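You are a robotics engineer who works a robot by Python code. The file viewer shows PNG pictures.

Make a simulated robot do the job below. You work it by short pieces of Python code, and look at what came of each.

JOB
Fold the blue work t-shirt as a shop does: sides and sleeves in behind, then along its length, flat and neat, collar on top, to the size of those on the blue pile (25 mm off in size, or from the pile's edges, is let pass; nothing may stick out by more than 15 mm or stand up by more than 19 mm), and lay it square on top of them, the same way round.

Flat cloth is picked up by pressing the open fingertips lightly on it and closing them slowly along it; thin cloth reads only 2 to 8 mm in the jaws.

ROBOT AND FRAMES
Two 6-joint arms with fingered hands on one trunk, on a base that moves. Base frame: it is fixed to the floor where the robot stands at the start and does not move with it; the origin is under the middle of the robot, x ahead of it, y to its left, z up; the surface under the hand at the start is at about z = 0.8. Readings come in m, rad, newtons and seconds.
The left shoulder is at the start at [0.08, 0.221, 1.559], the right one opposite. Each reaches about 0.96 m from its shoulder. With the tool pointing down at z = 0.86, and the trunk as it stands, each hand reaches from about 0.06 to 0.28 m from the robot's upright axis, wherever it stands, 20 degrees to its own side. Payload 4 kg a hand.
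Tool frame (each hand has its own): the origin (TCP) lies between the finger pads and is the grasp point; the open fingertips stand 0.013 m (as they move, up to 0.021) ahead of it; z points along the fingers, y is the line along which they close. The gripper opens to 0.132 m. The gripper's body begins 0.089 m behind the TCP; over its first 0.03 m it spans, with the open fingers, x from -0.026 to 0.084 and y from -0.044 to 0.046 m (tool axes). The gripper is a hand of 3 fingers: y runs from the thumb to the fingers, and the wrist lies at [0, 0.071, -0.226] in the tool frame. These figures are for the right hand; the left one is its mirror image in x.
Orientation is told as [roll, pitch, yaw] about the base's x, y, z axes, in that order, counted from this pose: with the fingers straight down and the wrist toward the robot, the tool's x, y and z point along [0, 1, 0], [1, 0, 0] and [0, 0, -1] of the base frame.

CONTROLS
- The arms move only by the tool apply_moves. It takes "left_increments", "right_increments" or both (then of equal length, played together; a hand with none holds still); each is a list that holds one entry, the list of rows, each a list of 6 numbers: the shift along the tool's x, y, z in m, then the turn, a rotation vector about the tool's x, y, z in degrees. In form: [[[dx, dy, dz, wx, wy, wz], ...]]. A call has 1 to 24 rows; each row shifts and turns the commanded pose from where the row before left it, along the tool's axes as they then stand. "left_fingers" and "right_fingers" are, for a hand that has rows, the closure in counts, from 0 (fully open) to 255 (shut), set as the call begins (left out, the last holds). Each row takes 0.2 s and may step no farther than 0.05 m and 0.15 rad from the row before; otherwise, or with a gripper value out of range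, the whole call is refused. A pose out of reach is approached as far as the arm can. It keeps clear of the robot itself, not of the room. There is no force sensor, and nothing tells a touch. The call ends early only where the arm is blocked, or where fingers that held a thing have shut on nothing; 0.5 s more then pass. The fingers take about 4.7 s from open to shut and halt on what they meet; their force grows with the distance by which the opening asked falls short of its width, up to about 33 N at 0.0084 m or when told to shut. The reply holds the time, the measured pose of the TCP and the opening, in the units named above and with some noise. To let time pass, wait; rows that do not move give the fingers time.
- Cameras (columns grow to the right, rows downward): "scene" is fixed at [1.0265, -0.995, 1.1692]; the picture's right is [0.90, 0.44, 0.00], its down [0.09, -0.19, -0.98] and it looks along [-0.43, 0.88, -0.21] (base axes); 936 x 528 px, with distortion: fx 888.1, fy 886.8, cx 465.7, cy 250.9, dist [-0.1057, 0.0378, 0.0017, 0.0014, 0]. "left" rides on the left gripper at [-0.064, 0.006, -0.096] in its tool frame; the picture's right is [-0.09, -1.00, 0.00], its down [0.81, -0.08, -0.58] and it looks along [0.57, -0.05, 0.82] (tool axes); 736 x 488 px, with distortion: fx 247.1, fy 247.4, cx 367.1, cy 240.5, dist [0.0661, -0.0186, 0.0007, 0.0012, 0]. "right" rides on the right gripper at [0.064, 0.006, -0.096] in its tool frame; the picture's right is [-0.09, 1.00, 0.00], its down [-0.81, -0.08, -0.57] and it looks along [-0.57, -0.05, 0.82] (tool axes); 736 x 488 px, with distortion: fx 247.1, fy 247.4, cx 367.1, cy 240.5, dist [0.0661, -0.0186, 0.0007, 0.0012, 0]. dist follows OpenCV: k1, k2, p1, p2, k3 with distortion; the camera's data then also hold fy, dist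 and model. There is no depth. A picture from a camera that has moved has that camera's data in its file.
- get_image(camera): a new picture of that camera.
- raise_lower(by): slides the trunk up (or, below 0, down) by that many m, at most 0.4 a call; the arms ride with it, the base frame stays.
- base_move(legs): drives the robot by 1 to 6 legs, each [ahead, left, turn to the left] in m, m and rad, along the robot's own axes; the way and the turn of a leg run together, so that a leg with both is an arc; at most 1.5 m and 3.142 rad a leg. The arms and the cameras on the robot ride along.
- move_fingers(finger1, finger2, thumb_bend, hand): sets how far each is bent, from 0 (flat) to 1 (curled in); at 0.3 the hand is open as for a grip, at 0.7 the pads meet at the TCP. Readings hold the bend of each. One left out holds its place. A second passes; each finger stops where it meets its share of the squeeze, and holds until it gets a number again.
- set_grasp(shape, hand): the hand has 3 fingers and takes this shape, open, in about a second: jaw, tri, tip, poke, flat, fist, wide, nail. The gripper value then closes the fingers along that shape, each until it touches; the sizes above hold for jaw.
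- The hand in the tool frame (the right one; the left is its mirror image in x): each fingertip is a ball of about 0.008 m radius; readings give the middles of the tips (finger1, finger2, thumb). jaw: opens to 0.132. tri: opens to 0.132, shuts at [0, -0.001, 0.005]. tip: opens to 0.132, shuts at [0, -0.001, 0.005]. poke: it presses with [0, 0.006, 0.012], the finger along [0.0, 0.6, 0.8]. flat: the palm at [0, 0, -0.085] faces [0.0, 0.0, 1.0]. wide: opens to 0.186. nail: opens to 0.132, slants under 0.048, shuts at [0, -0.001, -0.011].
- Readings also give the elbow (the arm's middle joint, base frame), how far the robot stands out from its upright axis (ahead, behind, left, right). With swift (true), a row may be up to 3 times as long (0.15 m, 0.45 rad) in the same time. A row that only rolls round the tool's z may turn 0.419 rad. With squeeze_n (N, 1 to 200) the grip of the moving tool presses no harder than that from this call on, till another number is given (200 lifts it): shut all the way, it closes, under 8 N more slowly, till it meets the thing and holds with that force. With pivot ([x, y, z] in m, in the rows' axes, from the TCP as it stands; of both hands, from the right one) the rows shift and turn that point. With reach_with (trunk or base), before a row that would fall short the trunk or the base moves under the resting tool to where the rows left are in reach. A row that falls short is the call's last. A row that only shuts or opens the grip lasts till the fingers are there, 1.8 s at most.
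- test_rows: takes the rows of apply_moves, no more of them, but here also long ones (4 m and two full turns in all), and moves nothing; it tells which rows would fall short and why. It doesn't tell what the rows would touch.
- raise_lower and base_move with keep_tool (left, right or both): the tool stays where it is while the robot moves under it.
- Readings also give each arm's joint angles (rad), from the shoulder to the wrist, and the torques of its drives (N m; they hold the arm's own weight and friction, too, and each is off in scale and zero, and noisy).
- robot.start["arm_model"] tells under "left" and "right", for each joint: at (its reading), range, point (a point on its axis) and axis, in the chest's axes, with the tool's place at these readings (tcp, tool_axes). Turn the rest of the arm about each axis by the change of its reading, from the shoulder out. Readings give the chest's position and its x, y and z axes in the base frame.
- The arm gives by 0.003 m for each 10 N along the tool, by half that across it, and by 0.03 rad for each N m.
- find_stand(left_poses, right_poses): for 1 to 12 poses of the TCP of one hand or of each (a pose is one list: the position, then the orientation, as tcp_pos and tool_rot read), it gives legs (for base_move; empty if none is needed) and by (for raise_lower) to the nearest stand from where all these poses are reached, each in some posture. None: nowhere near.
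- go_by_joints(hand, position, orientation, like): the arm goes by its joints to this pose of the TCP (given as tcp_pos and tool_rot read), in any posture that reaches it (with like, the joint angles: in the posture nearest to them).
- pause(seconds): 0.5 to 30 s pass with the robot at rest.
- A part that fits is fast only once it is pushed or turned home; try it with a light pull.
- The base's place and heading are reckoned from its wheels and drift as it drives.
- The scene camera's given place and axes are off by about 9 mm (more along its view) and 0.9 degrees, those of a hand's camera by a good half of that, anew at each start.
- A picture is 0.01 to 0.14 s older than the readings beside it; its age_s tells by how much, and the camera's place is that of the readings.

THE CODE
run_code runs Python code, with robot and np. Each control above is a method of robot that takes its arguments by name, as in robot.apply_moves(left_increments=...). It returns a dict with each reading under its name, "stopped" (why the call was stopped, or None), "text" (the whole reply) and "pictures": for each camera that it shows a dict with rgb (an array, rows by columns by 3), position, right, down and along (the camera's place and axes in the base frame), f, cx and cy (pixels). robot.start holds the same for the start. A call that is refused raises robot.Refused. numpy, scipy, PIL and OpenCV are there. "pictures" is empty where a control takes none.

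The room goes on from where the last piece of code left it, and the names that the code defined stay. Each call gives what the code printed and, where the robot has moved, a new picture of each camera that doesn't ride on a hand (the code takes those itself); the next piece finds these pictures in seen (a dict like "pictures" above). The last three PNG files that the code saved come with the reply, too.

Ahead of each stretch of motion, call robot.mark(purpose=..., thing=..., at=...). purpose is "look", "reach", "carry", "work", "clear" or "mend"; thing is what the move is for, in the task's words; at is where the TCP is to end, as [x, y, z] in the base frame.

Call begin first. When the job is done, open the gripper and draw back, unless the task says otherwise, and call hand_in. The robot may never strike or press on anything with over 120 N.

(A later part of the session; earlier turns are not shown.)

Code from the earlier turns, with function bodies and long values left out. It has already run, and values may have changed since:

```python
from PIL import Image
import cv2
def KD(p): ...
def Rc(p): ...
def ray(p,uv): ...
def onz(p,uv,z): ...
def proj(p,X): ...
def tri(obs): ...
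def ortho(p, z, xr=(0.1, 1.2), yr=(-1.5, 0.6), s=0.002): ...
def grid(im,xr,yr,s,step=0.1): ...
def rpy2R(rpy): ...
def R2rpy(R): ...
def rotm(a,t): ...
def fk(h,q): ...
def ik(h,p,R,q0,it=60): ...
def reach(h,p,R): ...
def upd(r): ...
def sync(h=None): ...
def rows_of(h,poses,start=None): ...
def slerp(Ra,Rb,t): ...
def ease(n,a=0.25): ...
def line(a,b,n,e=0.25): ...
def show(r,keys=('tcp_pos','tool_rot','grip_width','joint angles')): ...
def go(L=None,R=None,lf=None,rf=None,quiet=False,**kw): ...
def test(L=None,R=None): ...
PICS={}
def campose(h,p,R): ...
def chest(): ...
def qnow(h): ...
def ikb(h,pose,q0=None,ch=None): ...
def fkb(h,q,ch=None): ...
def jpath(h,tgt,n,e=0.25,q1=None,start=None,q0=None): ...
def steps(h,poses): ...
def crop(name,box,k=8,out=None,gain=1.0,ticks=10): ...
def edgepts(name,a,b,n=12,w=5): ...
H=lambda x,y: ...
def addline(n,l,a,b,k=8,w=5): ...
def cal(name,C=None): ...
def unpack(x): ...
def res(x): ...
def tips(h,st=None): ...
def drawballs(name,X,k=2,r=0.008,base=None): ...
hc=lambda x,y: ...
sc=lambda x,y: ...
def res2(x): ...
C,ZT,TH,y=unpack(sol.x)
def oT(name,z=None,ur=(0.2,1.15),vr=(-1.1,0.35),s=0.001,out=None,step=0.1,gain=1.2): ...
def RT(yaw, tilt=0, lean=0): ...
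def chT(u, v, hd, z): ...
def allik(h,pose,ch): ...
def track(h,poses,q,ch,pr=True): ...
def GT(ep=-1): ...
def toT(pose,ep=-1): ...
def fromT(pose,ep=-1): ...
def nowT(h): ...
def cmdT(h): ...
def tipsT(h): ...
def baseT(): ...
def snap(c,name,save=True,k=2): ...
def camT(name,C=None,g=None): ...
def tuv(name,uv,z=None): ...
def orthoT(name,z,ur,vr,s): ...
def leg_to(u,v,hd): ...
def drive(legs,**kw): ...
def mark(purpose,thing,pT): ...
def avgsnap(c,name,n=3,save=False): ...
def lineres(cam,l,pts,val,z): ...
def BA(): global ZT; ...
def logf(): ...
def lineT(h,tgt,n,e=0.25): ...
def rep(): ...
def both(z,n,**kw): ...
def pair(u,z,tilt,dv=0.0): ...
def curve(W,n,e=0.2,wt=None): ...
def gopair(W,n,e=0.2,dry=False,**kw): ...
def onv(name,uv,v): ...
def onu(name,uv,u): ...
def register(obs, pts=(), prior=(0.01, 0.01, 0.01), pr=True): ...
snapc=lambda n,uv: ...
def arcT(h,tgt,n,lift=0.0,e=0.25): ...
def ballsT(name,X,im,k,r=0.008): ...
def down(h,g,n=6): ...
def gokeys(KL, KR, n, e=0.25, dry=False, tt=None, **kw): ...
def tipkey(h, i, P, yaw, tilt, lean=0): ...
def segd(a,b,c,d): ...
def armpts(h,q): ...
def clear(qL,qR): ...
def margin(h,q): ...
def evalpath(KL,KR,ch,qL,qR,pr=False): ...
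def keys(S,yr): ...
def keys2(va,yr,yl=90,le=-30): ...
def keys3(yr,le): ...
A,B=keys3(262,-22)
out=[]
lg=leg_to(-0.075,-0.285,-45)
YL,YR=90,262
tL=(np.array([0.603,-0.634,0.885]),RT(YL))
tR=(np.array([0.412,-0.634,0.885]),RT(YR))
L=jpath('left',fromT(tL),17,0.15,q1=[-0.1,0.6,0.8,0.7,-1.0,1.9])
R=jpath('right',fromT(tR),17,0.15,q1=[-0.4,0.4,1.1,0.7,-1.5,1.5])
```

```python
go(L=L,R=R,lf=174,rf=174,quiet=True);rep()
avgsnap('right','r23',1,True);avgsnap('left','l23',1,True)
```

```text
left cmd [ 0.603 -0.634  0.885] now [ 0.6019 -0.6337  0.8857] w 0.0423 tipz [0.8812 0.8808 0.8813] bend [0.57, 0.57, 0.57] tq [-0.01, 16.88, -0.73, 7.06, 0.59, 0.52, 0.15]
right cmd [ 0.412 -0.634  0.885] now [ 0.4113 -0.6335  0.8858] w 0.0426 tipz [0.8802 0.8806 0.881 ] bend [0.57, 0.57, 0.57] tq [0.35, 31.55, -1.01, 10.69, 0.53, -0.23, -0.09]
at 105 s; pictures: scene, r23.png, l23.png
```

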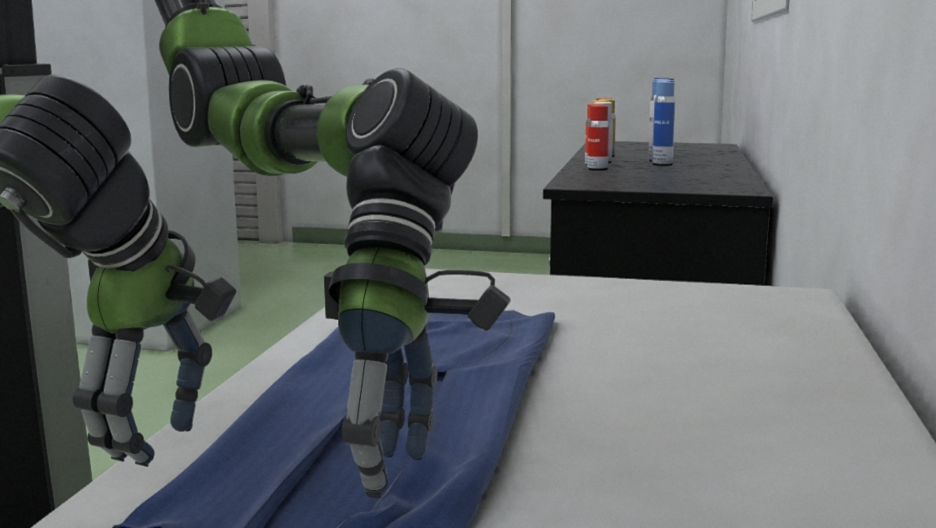

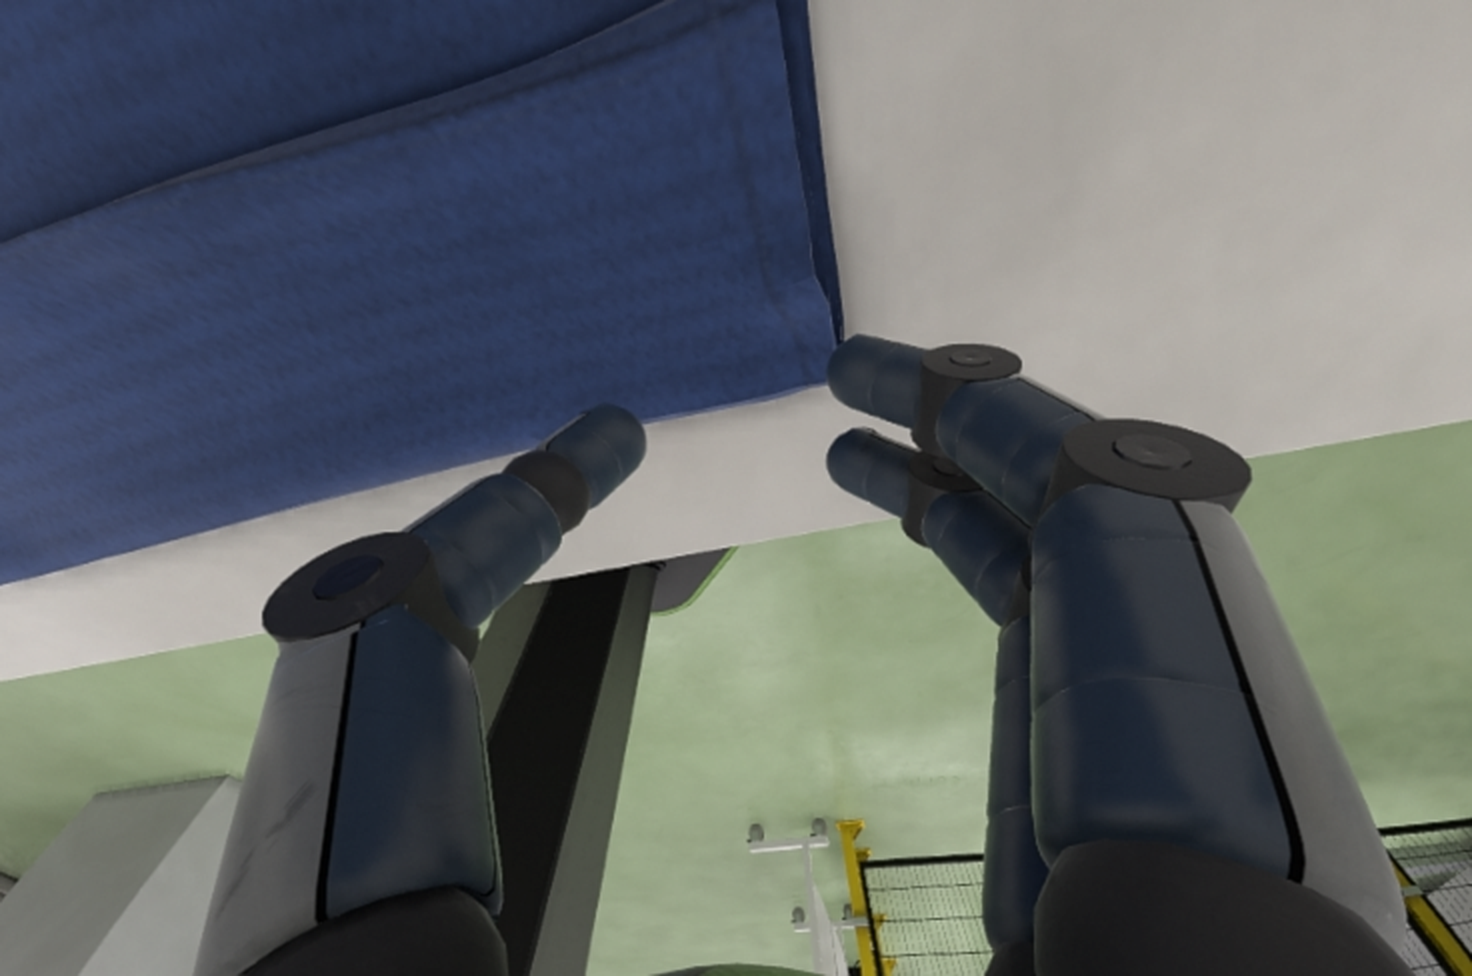

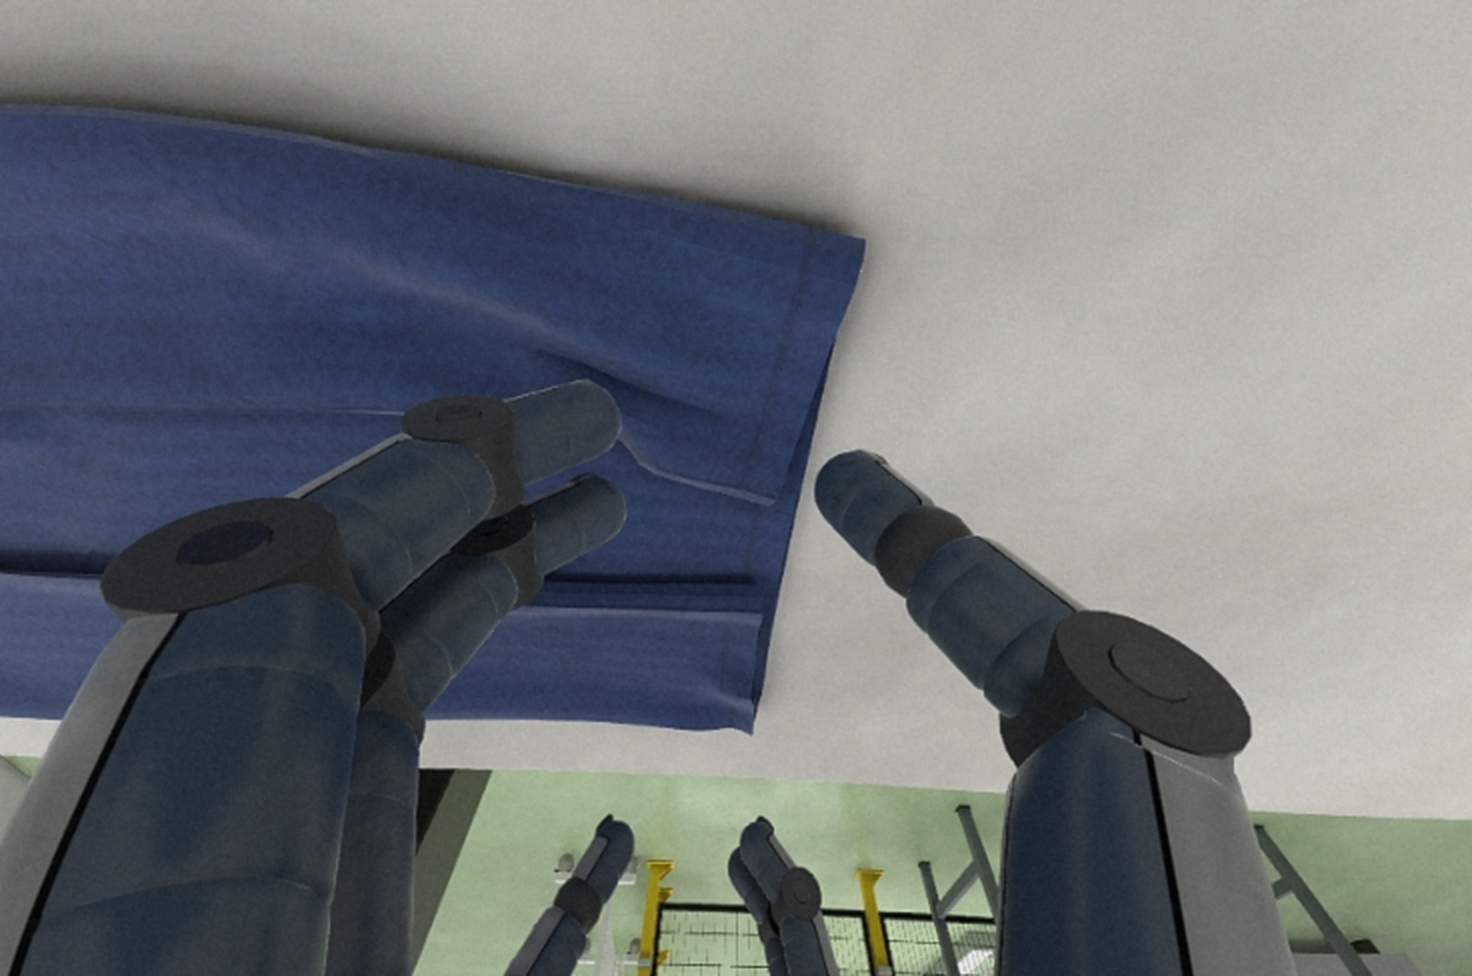

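```python
register([('r23','front',H(10,679),H(255,637),4),('r23','front',H(540,582),H(890,521),5),('r23','front',H(1265,456),H(1460,420),4),('l23','front',H(430,768),H(990,797),6),('l23','front',H(1260,811),H(1460,820),3)],prior=(0.01,0.002,0.01))
snap('scene','s23',False)
im=cv2.resize(PICS['s23']['rgb'],None,fx=3,fy=3,interpolation=cv2.INTER_CUBIC)
Image.fromarray(ballsT('s23',np.r_[tipsT('left'),tipsT('right')],im,3)[1100:1584,200:1500]).save('c1.png')
oT('l23',ZT+0.006,(0.33,0.70),(-0.75,-0.4),0.0004,step=0.025,gain=1.4)
oT('r23',ZT+0.006,(0.28,0.55),(-0.75,-0.4),0.0004,step=0.025,gain=1.4)
print(tipsT('left').round(4),tipsT('right').round(4))
```

```text
reg [-0.0008  0.     -0.0062] res 2.37 1.08 baseT [-0.0812 -0.2822 -0.7769]
[[ 0.6102 -0.6082  0.8812]
 [ 0.5872 -0.6087  0.8808]
 [ 0.5994 -0.6677  0.8813]] [[ 0.4163 -0.6665  0.8802]
 [ 0.3919 -0.6633  0.8806]
 [ 0.4128 -0.6073  0.881 ]]
at 105 s; pictures: c1.png, o_l23.png, o_r23.png
```

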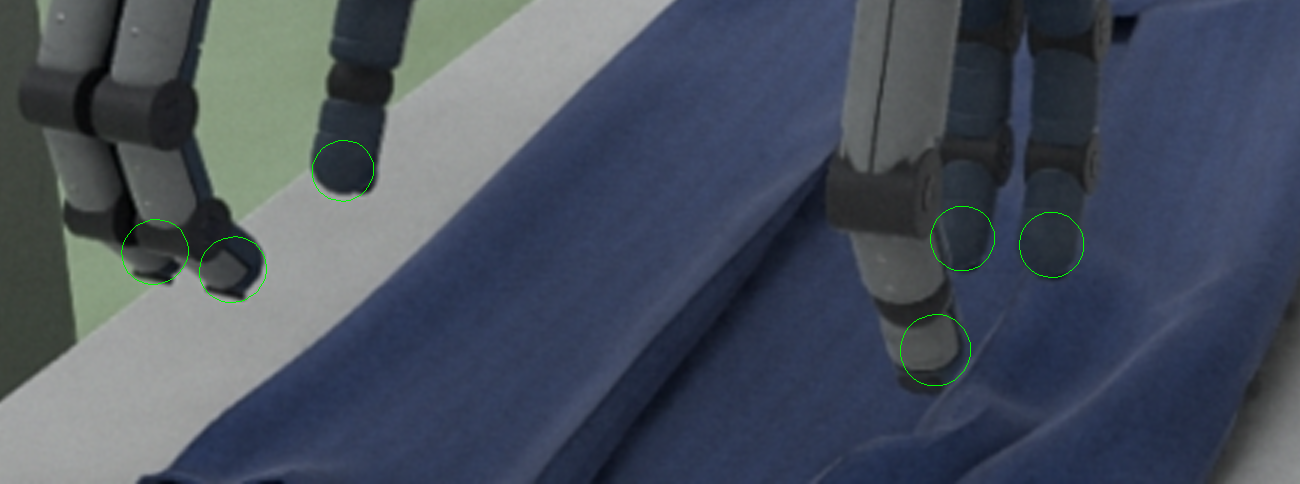

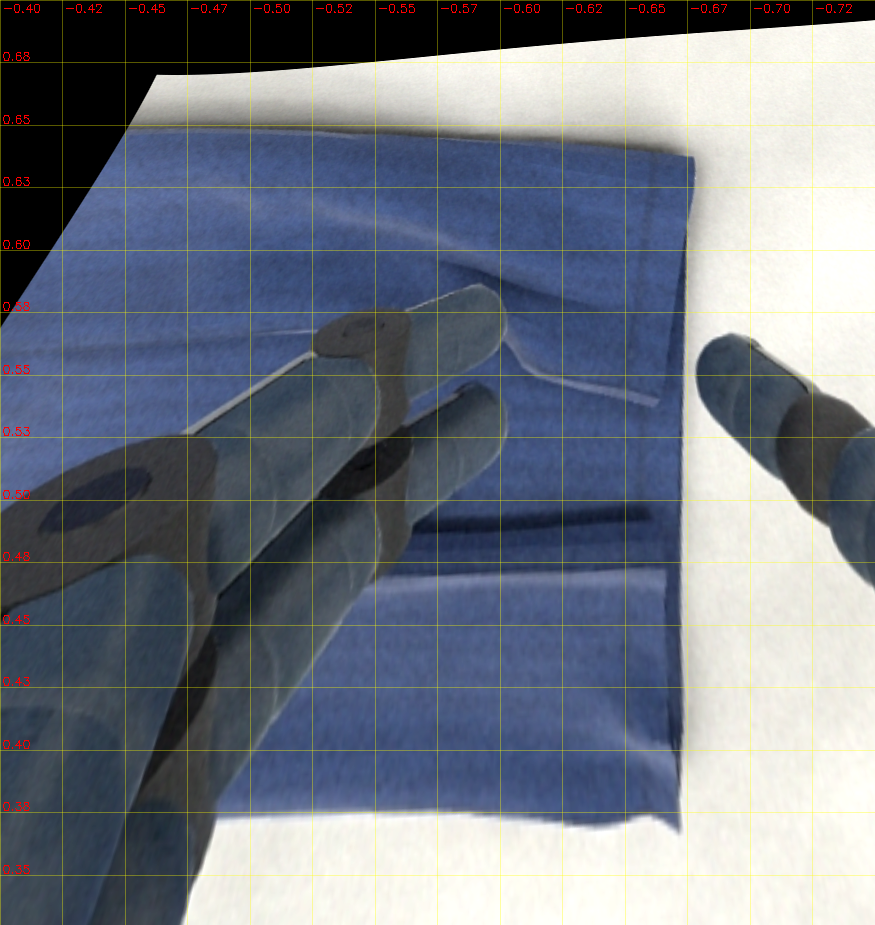

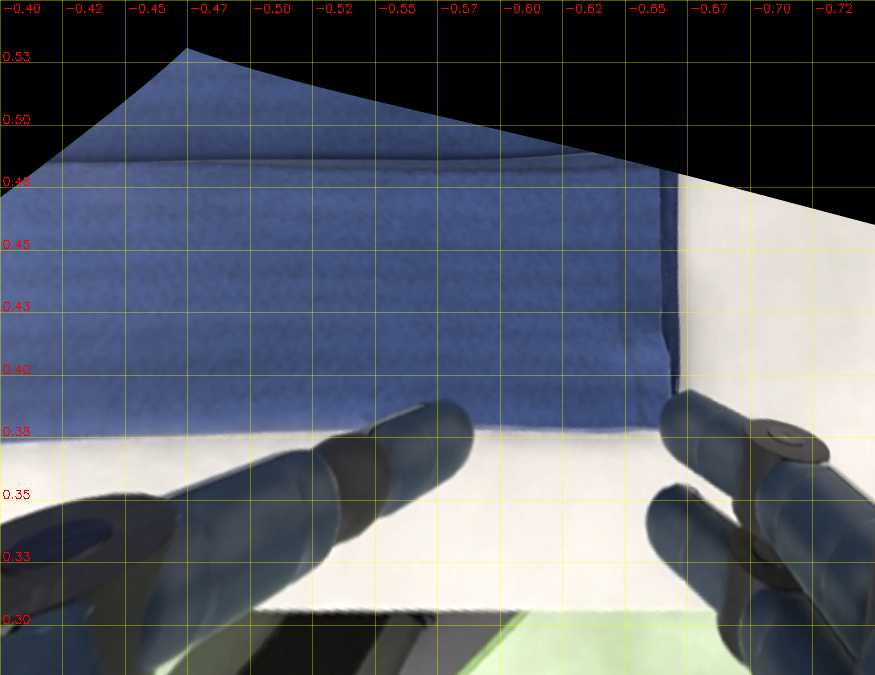

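```python
gL=(np.array([0.603,-0.635,0.8152]),RT(YL,0,0.9));gR=(np.array([0.415,-0.631,0.8152]),RT(YR,0,-0.9))
go(L=down('left',gL),R=down('right',gR),quiet=True);rep()
avgsnap('right','r24',0);avgsnap('left','l24',0)
Image.fromarray(np.vstack([PICS['r24']['rgb'],PICS['l24']['rgb']])).save('c1.png')
```

```text
left cmd [ 0.603  -0.635   0.8152] now [ 0.6023 -0.6353  0.8186] w 0.0429 tipz [0.8144 0.8138 0.814 ] bend [0.57, 0.57, 0.57] tq [0.73, 14.33, -1.16, 4.21, 0.42, 0.34, 0.01]
right cmd [ 0.415  -0.631   0.8152] now [ 0.4148 -0.6308  0.8181] w 0.0431 tipz [0.813  0.8135 0.8127] bend [0.57, 0.57, 0.57] tq [-1.06, 30.61, -1.28, 7.65, 0.3, 0.29, -0.24]
at 107 s; pictures: scene, c1.png
```

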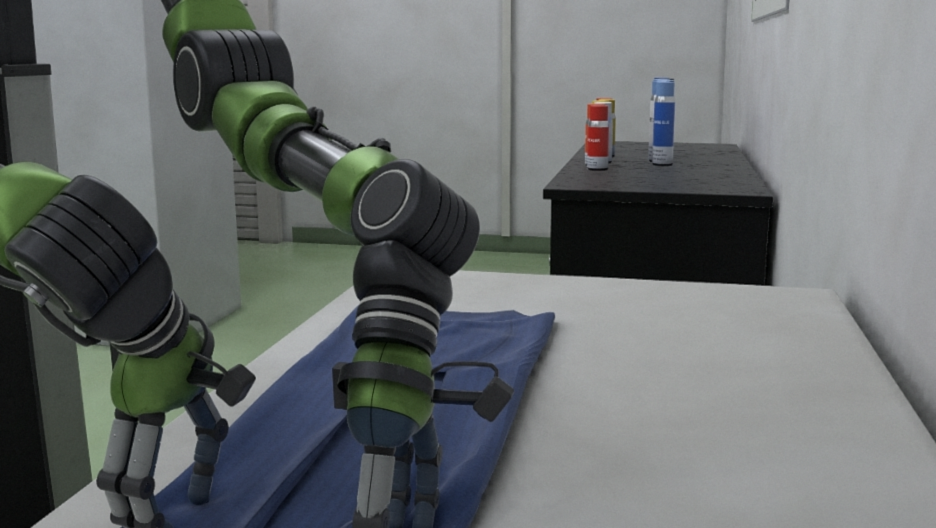

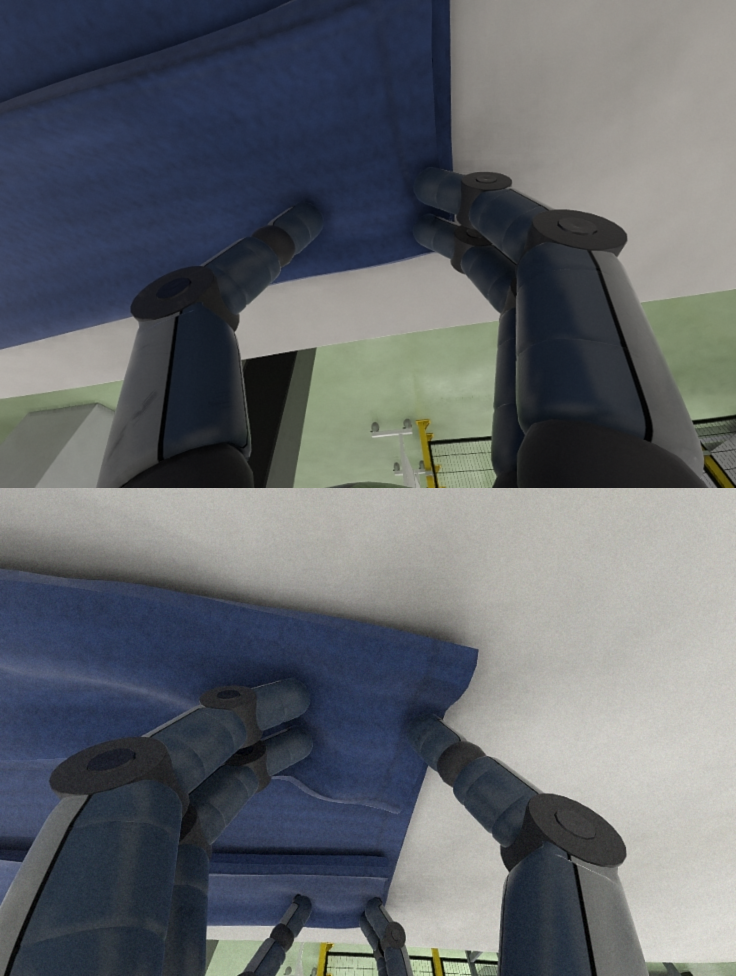

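```python
mark('work','hem of the blue work t-shirt',[0.415,-0.615,0.816])
sh=[0.004,0.008,0.012,0.015,0.017,0.018,0.018,0.018,0.018]
go(L=[fromT((gL[0]+[0,s,0],gL[1])) for s in sh],R=[fromT((gR[0]+[0,s,0],gR[1])) for s in sh],lf=255,rf=255,quiet=True);rep()
avgsnap('right','r25',0,True);avgsnap('left','l25',0,True)
```

```text
left cmd [ 0.603  -0.617   0.8152] now [ 0.6031 -0.6163  0.8198] w 0.0019 tipz [0.8142 0.8133 0.8146] bend [0.7, 0.71, 0.66] tq [-0.98, 13.4, -1.23, 3.53, 0.71, 0.25, 0.06]
right cmd [ 0.415  -0.613   0.8152] now [ 0.4154 -0.6127  0.8191] w 0.0011 tipz [0.8137 0.8133 0.8138] bend [0.69, 0.69, 0.68] tq [-1.05, 27.28, -1.09, 7.44, 0.49, -0.22, -0.03]
at 110 s; pictures: scene, r25.png, l25.png
```

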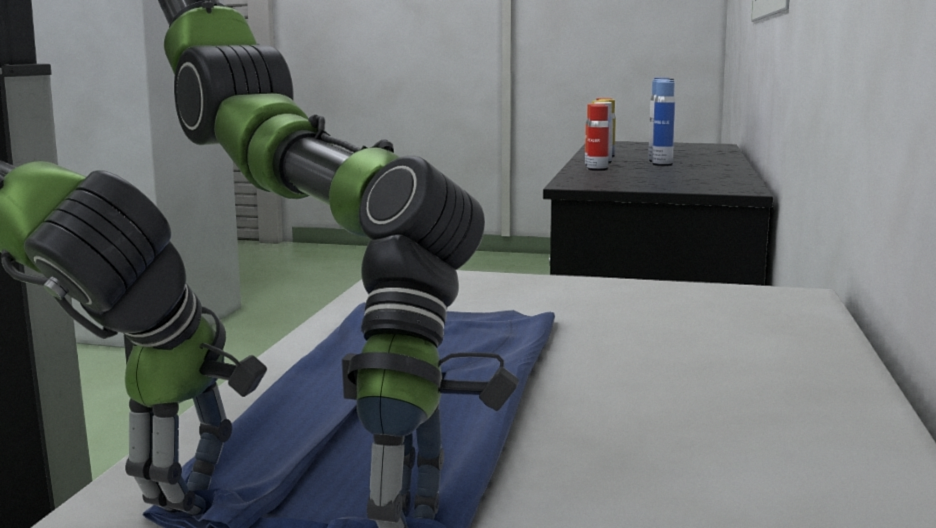

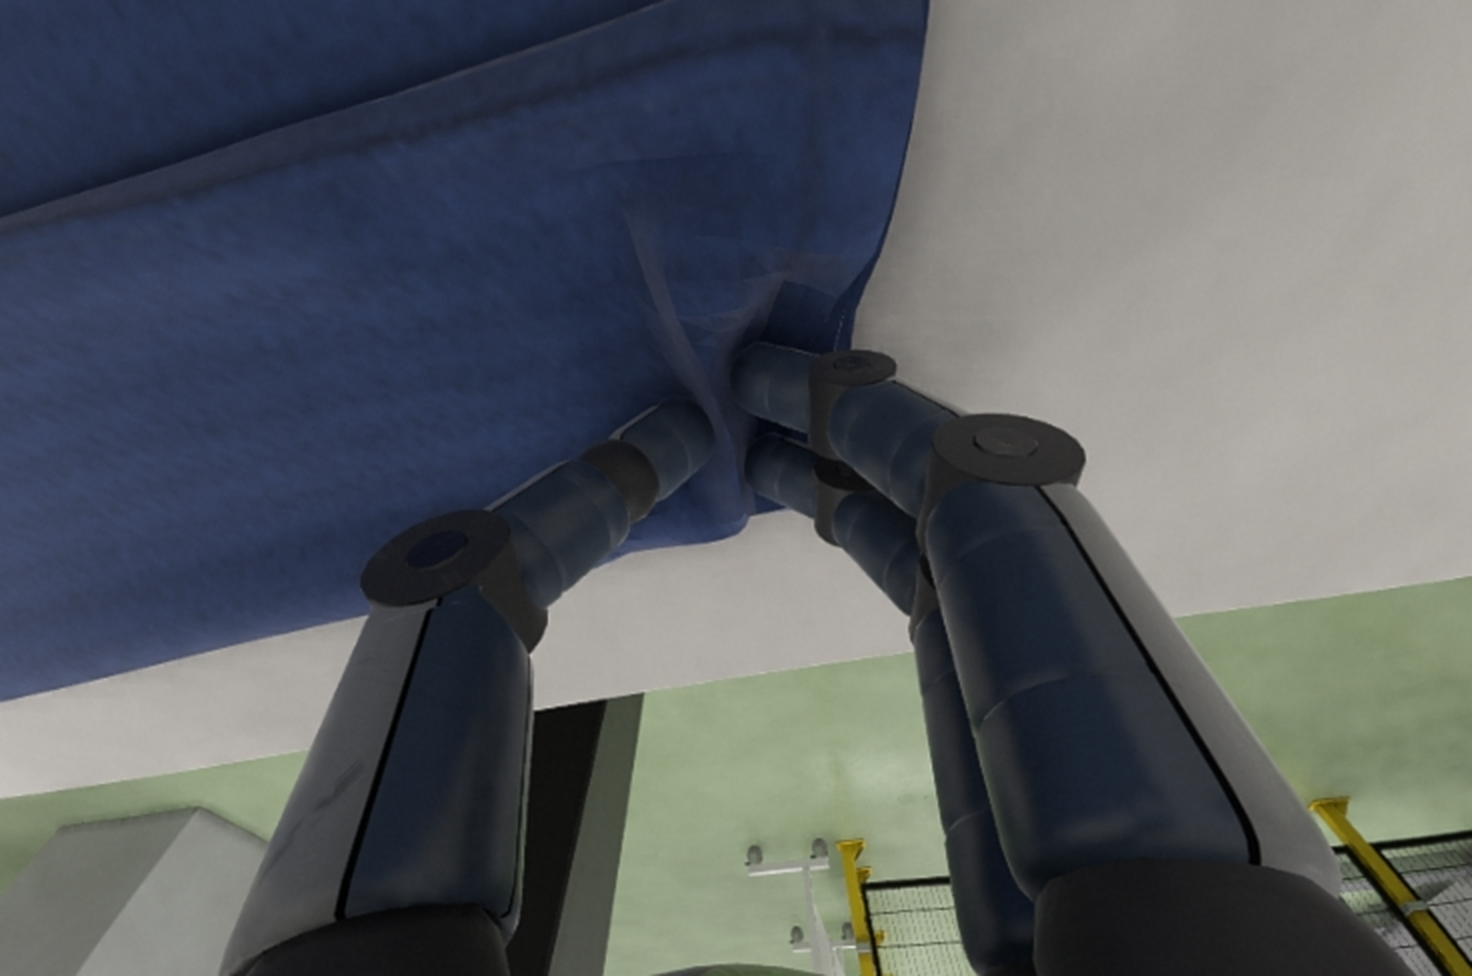

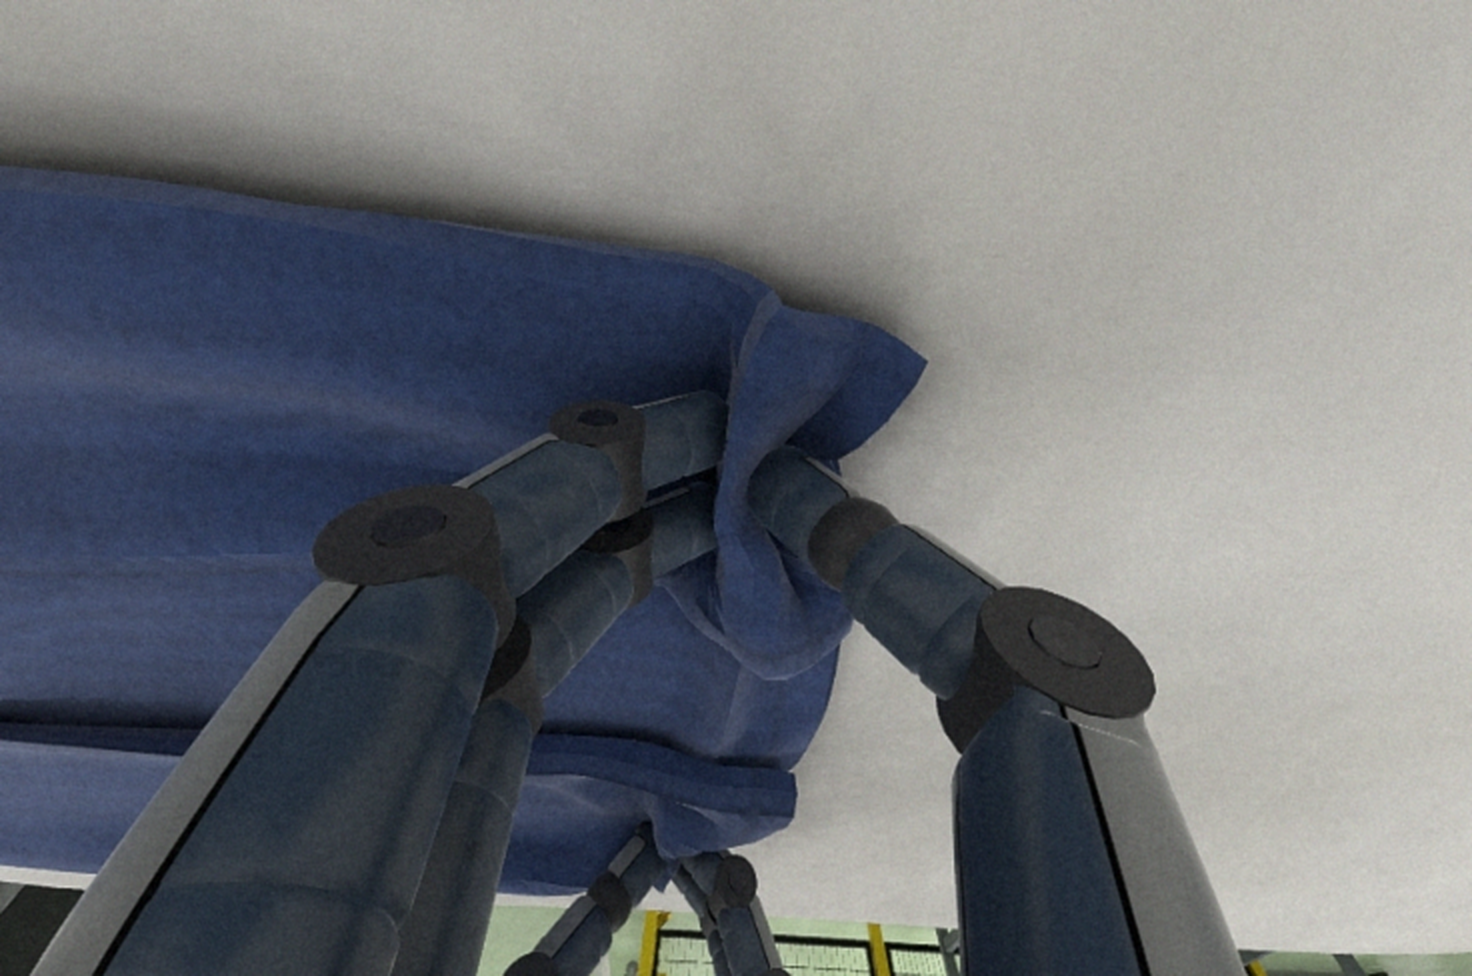

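```python
def hk(v,z,f,l): return (0.603,v-0.002,z,YL,f*0.6,l),(0.415,v+0.002,z,YR,f,l)
def hem(S,n,e=0.25,dry=False,tt=None,**kw):
    K=[hk(*s) for s in S];return gokeys([k[0] for k in K],[k[1] for k in K],n,e,dry,tt,**kw)
mark('work','hem of the blue work t-shirt',[0.415,-0.07,0.845])
c=[(0.603,-0.617,0.8152,YL,0,0.9),(0.415,-0.613,0.8152,YR,0,-0.9)]
K=[hk(-0.60,0.845,1,-2),hk(-0.565,0.885,3,-4)]
gokeys([c[0]]+[k[0] for k in K],[c[1]]+[k[1] for k in K],6,0.3);rep()
avgsnap('right','r26',0,True);avgsnap('left','l26',0,True)
```

```text
left cmd [ 0.603 -0.567  0.885] now [ 0.6013 -0.566   0.8854] w 0.0029 tipz [0.8805 0.8791 0.8838] bend [0.71, 0.71, 0.66] tq [0.2, 14.5, -1.26, 6.83, 0.77, 0.16, 0.2]
right cmd [ 0.415 -0.563  0.885] now [ 0.414  -0.5627  0.886 ] w 0.0021 tipz [0.8812 0.8811 0.8821] bend [0.71, 0.71, 0.68] tq [-0.77, 30.58, -0.73, 10.77, 0.58, 0.0, -0.14]
at 112 s; pictures: scene, r26.png, l26.png
```

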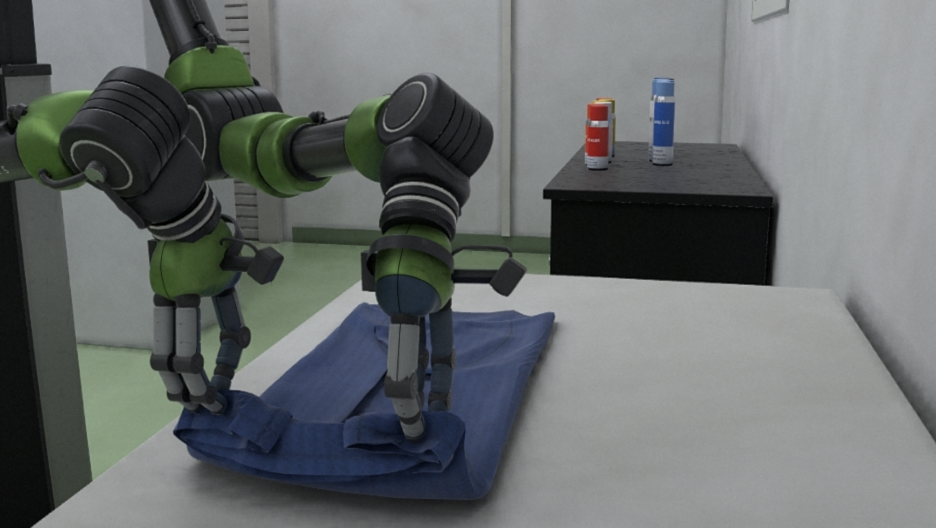

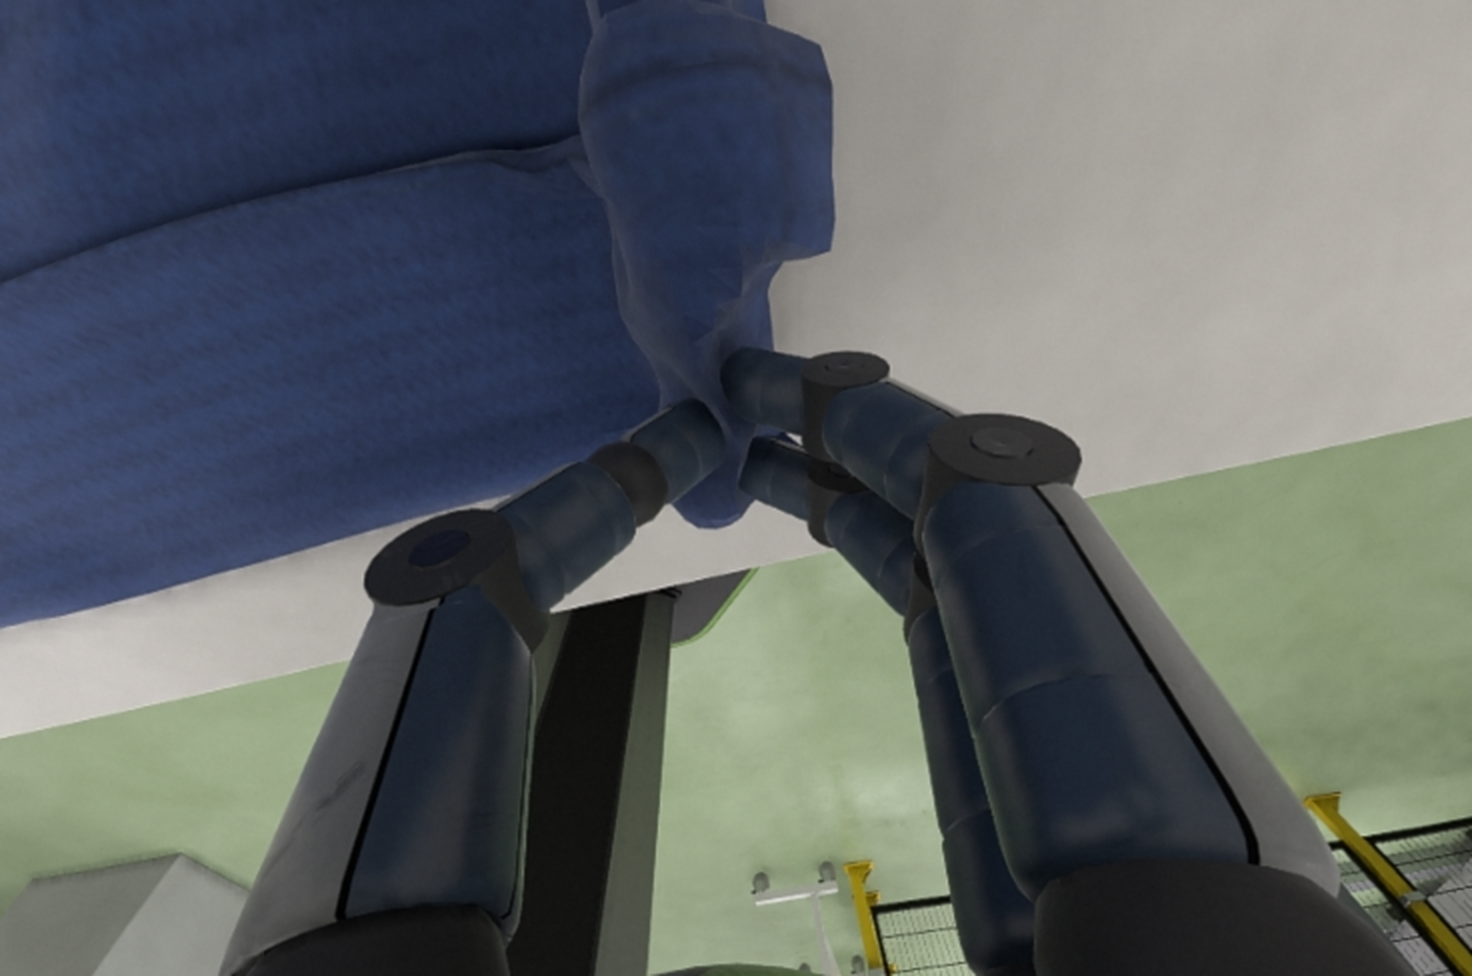

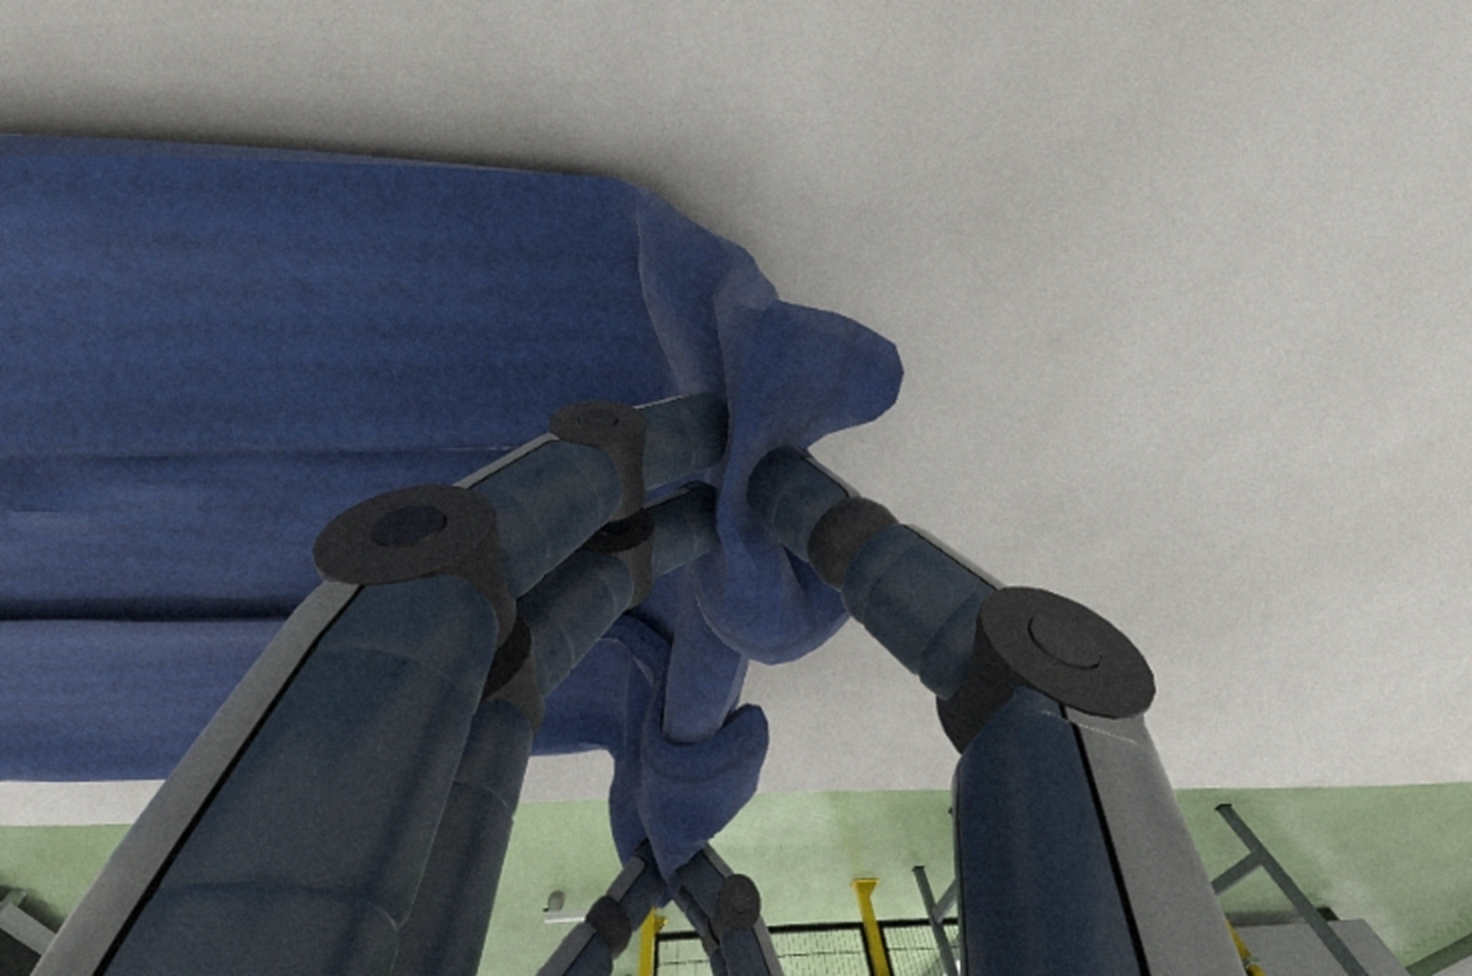

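```python
avgsnap('scene','s26',2)
crop('s26',(160,370,510,510),4,gain=2.0)
```

```text
at 112 s; pictures: crop_s26.png
```

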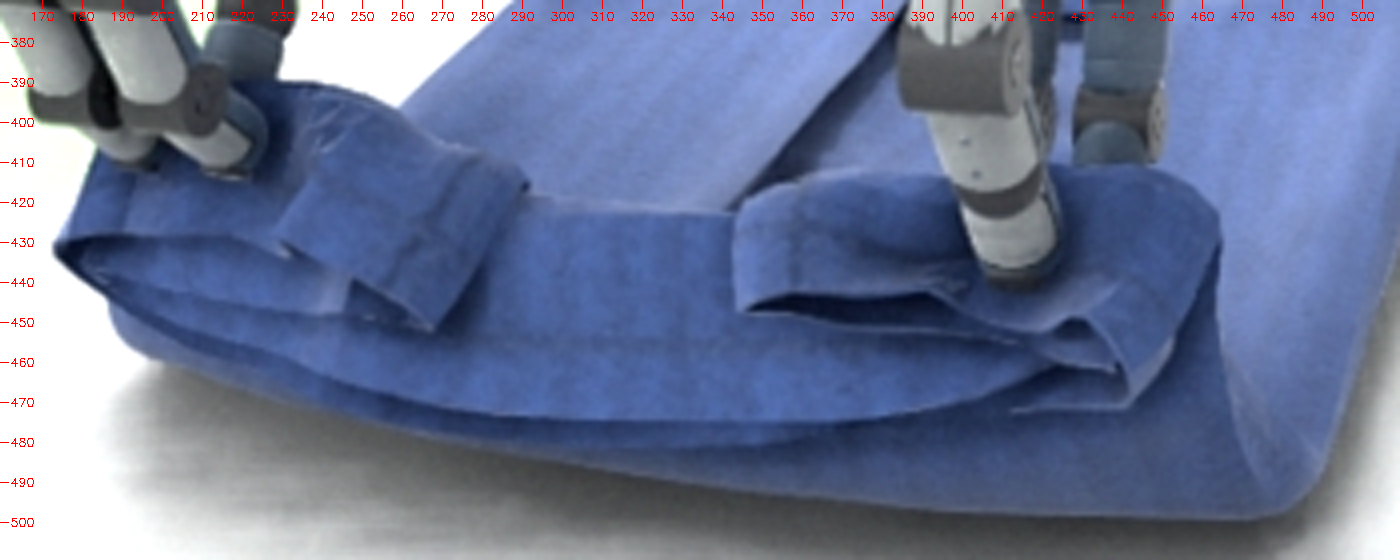

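```python
S=[(-0.565,0.885,3,-4),(-0.48,0.968,9,-9),(-0.395,1.048,14,-13)]
r=hem(S,10,dry=True)
K=[hk(*s) for s in S];b=baseT();evalpath([k[0] for k in K],[k[1] for k in K],chT(b[0],b[1],np.degrees(b[2]),1.40),qnow('left'),qnow('right'),True)
S2=[(-0.395,1.048,14,-13),(-0.335,1.07,14,-15),(-0.2,0.965,8,-21),(-0.07,0.845,0,-25)]
K=[hk(*s) for s in S2]
for vb in(0.05,0.1,0.15):
    print(vb);evalpath([k[0] for k in K],[k[1] for k in K],chT(b[0],vb,np.degrees(b[2]),1.40),qnow('left'),qnow('right'),True)
```

```text
[(np.float64(0.029), np.float64(0.027)), (np.float64(0.029), np.float64(0.034))]
every row is in reach
left fingertips at the last pose, as now bent (base frame): [[0.687, -0.254, 1.044], [0.664, -0.26, 1.041], [0.678, -0.274, 1.048]]
right fingertips at the last pose, as now bent (base frame): [[0.504, -0.301, 1.048], [0.481, -0.303, 1.042], [0.491, -0.285, 1.044]]
[ 0.6  -0.57  0.88] [ 0.21  0.48  1.25  0.64 -1.3   2.09] [-0.57  0.58  1.11  0.64 -1.66  1.56] m 0.35 cl 0.19 elbows [ 0.28  0.26 -0.31] [ 0.28 -0.09 -0.29]
[ 0.6  -0.48  0.97] [ 0.37  0.36  1.67  0.73 -1.54  2.1 ] [-0.75  0.52  1.47  0.55 -1.71  1.79] m 0.29 cl 0.15 elbows [ 0.23  0.28 -0.34] [ 0.23 -0.07 -0.31]
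[ 0.6  -0.4   1.05] [ 0.57  0.35  1.91  0.89 -1.76  2.12] [-0.94  0.57  1.62  0.41 -1.76  1.98] m 0.25 cl 0.13 elbows [ 0.21  0.31 -0.34] [ 0.21 -0.03 -0.29]
0.05
[ 0.6  -0.4   1.05] [ 0.01  0.75  1.22  0.58 -1.22  2.28] [-0.34  0.68  1.42  0.61 -1.93  1.48] m 0.08 cl 0.20 elbows [ 0.36  0.22 -0.25] [ 0.33 -0.13 -0.27]
[ 0.6  -0.34  1.07] [ 0.1   0.64  1.46  0.64 -1.36  2.29] [-0.45  0.65  1.55  0.56 -1.96  1.6 ] m 0.05 cl 0.19 elbows [ 0.33  0.25 -0.28] [ 0.31 -0.11 -0.28]
[ 0.6  -0.2   0.96] [ 0.36  0.35  1.58  0.92 -1.38  2.03] [-0.75  0.53  1.45  0.34 -1.74  1.74] m 0.26 cl 0.17 elbows [ 0.23  0.28 -0.34] [ 0.24 -0.07 -0.3 ]
[ 0.6  -0.07  0.84] [ 0.65  0.26  1.34  1.13 -1.47  1.65] [-1.    0.65  0.9   0.24 -1.41  1.89] m 0.54 cl 0.13 elbows [ 0.18  0.3  -0.35] [ 0.21 -0.01 -0.28]
0.1
[ 0.6  -0.4   1.05] [-0.05  0.87  0.99  0.56 -1.11  2.27] [-0.27  0.74  1.3   0.61 -1.92  1.39] m 0.08 cl 0.20 elbows [ 0.38  0.21 -0.21] [ 0.35 -0.15 -0.25]
[ 0.6  -0.34  1.07] [ 0.03  0.73  1.3   0.61 -1.27  2.3 ] [-0.37  0.69  1.47  0.58 -1.96  1.52] m 0.04 cl 0.20 elbows [ 0.35  0.23 -0.25] [ 0.32 -0.12 -0.26]
[ 0.6  -0.2   0.96] [ 0.27  0.41  1.49  0.89 -1.29  2.06] [-0.66  0.54  1.43  0.36 -1.77  1.66] m 0.24 cl 0.18 elbows [ 0.25  0.27 -0.33] [ 0.25 -0.08 -0.3 ]
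[ 0.6  -0.07  0.84] [ 0.55  0.28  1.3   1.12 -1.37  1.69] [-0.91  0.61  0.96  0.25 -1.45  1.81] m 0.56 cl 0.15 elbows [ 0.2   0.29 -0.35] [ 0.23 -0.03 -0.28]
0.15
[ 0.6  -0.4   1.05] [-0.1   1.04  0.66  0.58 -0.94  2.21] [-0.2   0.82  1.16  0.61 -1.9   1.29] m 0.10 cl 0.20 elbows [ 0.42  0.19 -0.16] [ 0.37 -0.16 -0.23]
[ 0.6  -0.34  1.07] [-0.03  0.84  1.1   0.59 -1.16  2.28] [-0.29  0.74  1.37  0.59 -1.96  1.43] m 0.05 cl 0.20 elbows [ 0.38  0.21 -0.22] [ 0.34 -0.14 -0.25]
[ 0.6  -0.2   0.96] [ 0.19  0.49  1.37  0.86 -1.21  2.07] [-0.57  0.56  1.4   0.38 -1.78  1.57] m 0.23 cl 0.19 elbows [ 0.28  0.26 -0.31] [ 0.27 -0.1  -0.3 ]
[ 0.6  -0.07  0.84] [ 0.45  0.32  1.24  1.11 -1.27  1.71] [-0.83  0.59  0.99  0.25 -1.48  1.73] m 0.52 cl 0.16 elbows [ 0.22  0.29 -0.34] [ 0.24 -0.04 -0.29]
at 112 s; pictures: scene
```

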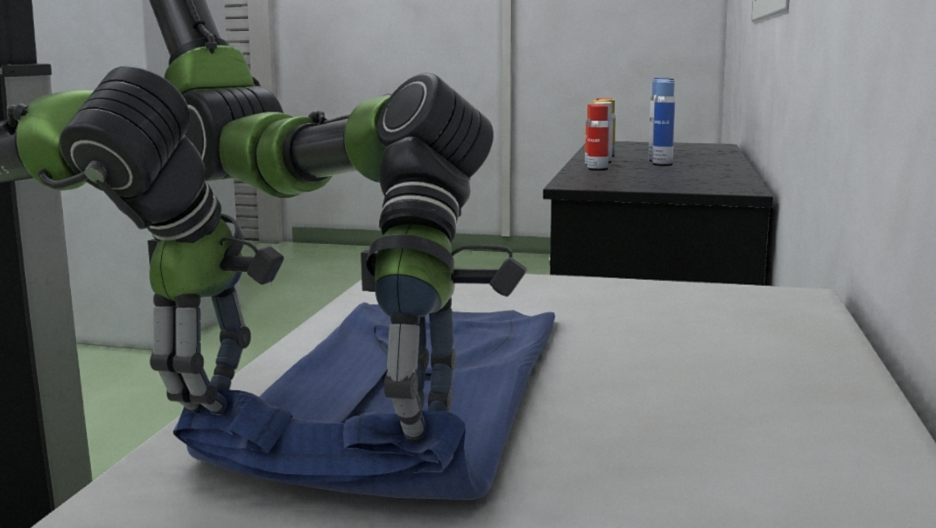

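```python
S=[(-0.565,0.885,3,-4),(-0.48,0.968,10,-11),(-0.40,1.043,17,-17)]
r=hem(S,10,dry=True)
if 'fall short' not in r['text']:
    r=hem(S,10);rep()
    if not r['stopped']:
        avgsnap('scene','s27',0)
        before=(nowT('left'),nowT('right'));b=baseT()
        drive([leg_to(-0.08,0.12,np.degrees(b[2]))],keep_tool='both');rep()
        print(nowT('left')[0]-before[0][0],nowT('right')[0]-before[1][0])
        avgsnap('scene','s28',0);avgsnap('right','r28',0,True);avgsnap('left','l28',0,True)
        Image.fromarray(PICS['s27']['rgb']).save('c1.png')
```

```text
[(np.float64(0.0292), np.float64(0.035)), (np.float64(0.0292), np.float64(0.043))]
every row is in reach
left fingertips at the last pose, as now bent (base frame): [[0.688, -0.259, 1.039], [0.665, -0.265, 1.035], [0.679, -0.279, 1.044]]
right fingertips at the last pose, as now bent (base frame): [[0.505, -0.306, 1.045], [0.482, -0.308, 1.037], [0.493, -0.291, 1.039]]
left cmd [ 0.603 -0.402  1.043] now [ 0.6018 -0.4006  1.0435] w 0.003 tipz [1.0397 1.0349 1.0452] bend [0.71, 0.72, 0.66] tq [0.38, 11.94, -1.27, 5.38, 1.0, 0.56, 0.12]
right cmd [ 0.415 -0.398  1.043] now [ 0.4138 -0.3972  1.0441] w 0.0022 tipz [1.0439 1.0374 1.0396] bend [0.71, 0.71, 0.68] tq [-0.24, 29.34, -0.88, 10.3, 0.16, 0.64, -0.23]
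t 123.3 stopped None base [-0.1024, 0.0946, -0.566] chest [-0.0979, 0.0932, 1.3993]
  left [[0.676, -0.2699, 1.0428], [-0.183, 0.295, 1.735], 0.003, [-0.07, 0.873, 0.0, 0.955, 0.611, -1.004, 2.217]]
  right [[0.4916, -0.3061, 1.0438], [0.342, -0.237, -1.579], 0.0023, [-0.237, 0.717, 0.0, 1.346, 0.567, -1.885, 1.325]]
baseT [-0.0827  0.1154 -0.7799]
left cmd [ 0.6006 -0.406   1.0428] now [ 0.6006 -0.406   1.0428] w 0.003 tipz [1.0389 1.0342 1.0446] bend [0.71, 0.72, 0.66] tq [0.03, 19.74, -1.01, 7.44, 0.71, 0.87, 0.03]
right cmd [ 0.4127 -0.4022  1.0438] now [ 0.4127 -0.4022  1.0438] w 0.0023 tipz [1.0436 1.0371 1.0393] bend [0.71, 0.71, 0.68] tq [0.23, 32.92, -1.25, 10.21, 0.35, 0.26, -0.17]
[-0.00126515 -0.00535345 -0.0007    ] [-0.00110375 -0.00508151 -0.0003    ]
at 123 s; pictures: scene, r28.png, l28.png, c1.png
```

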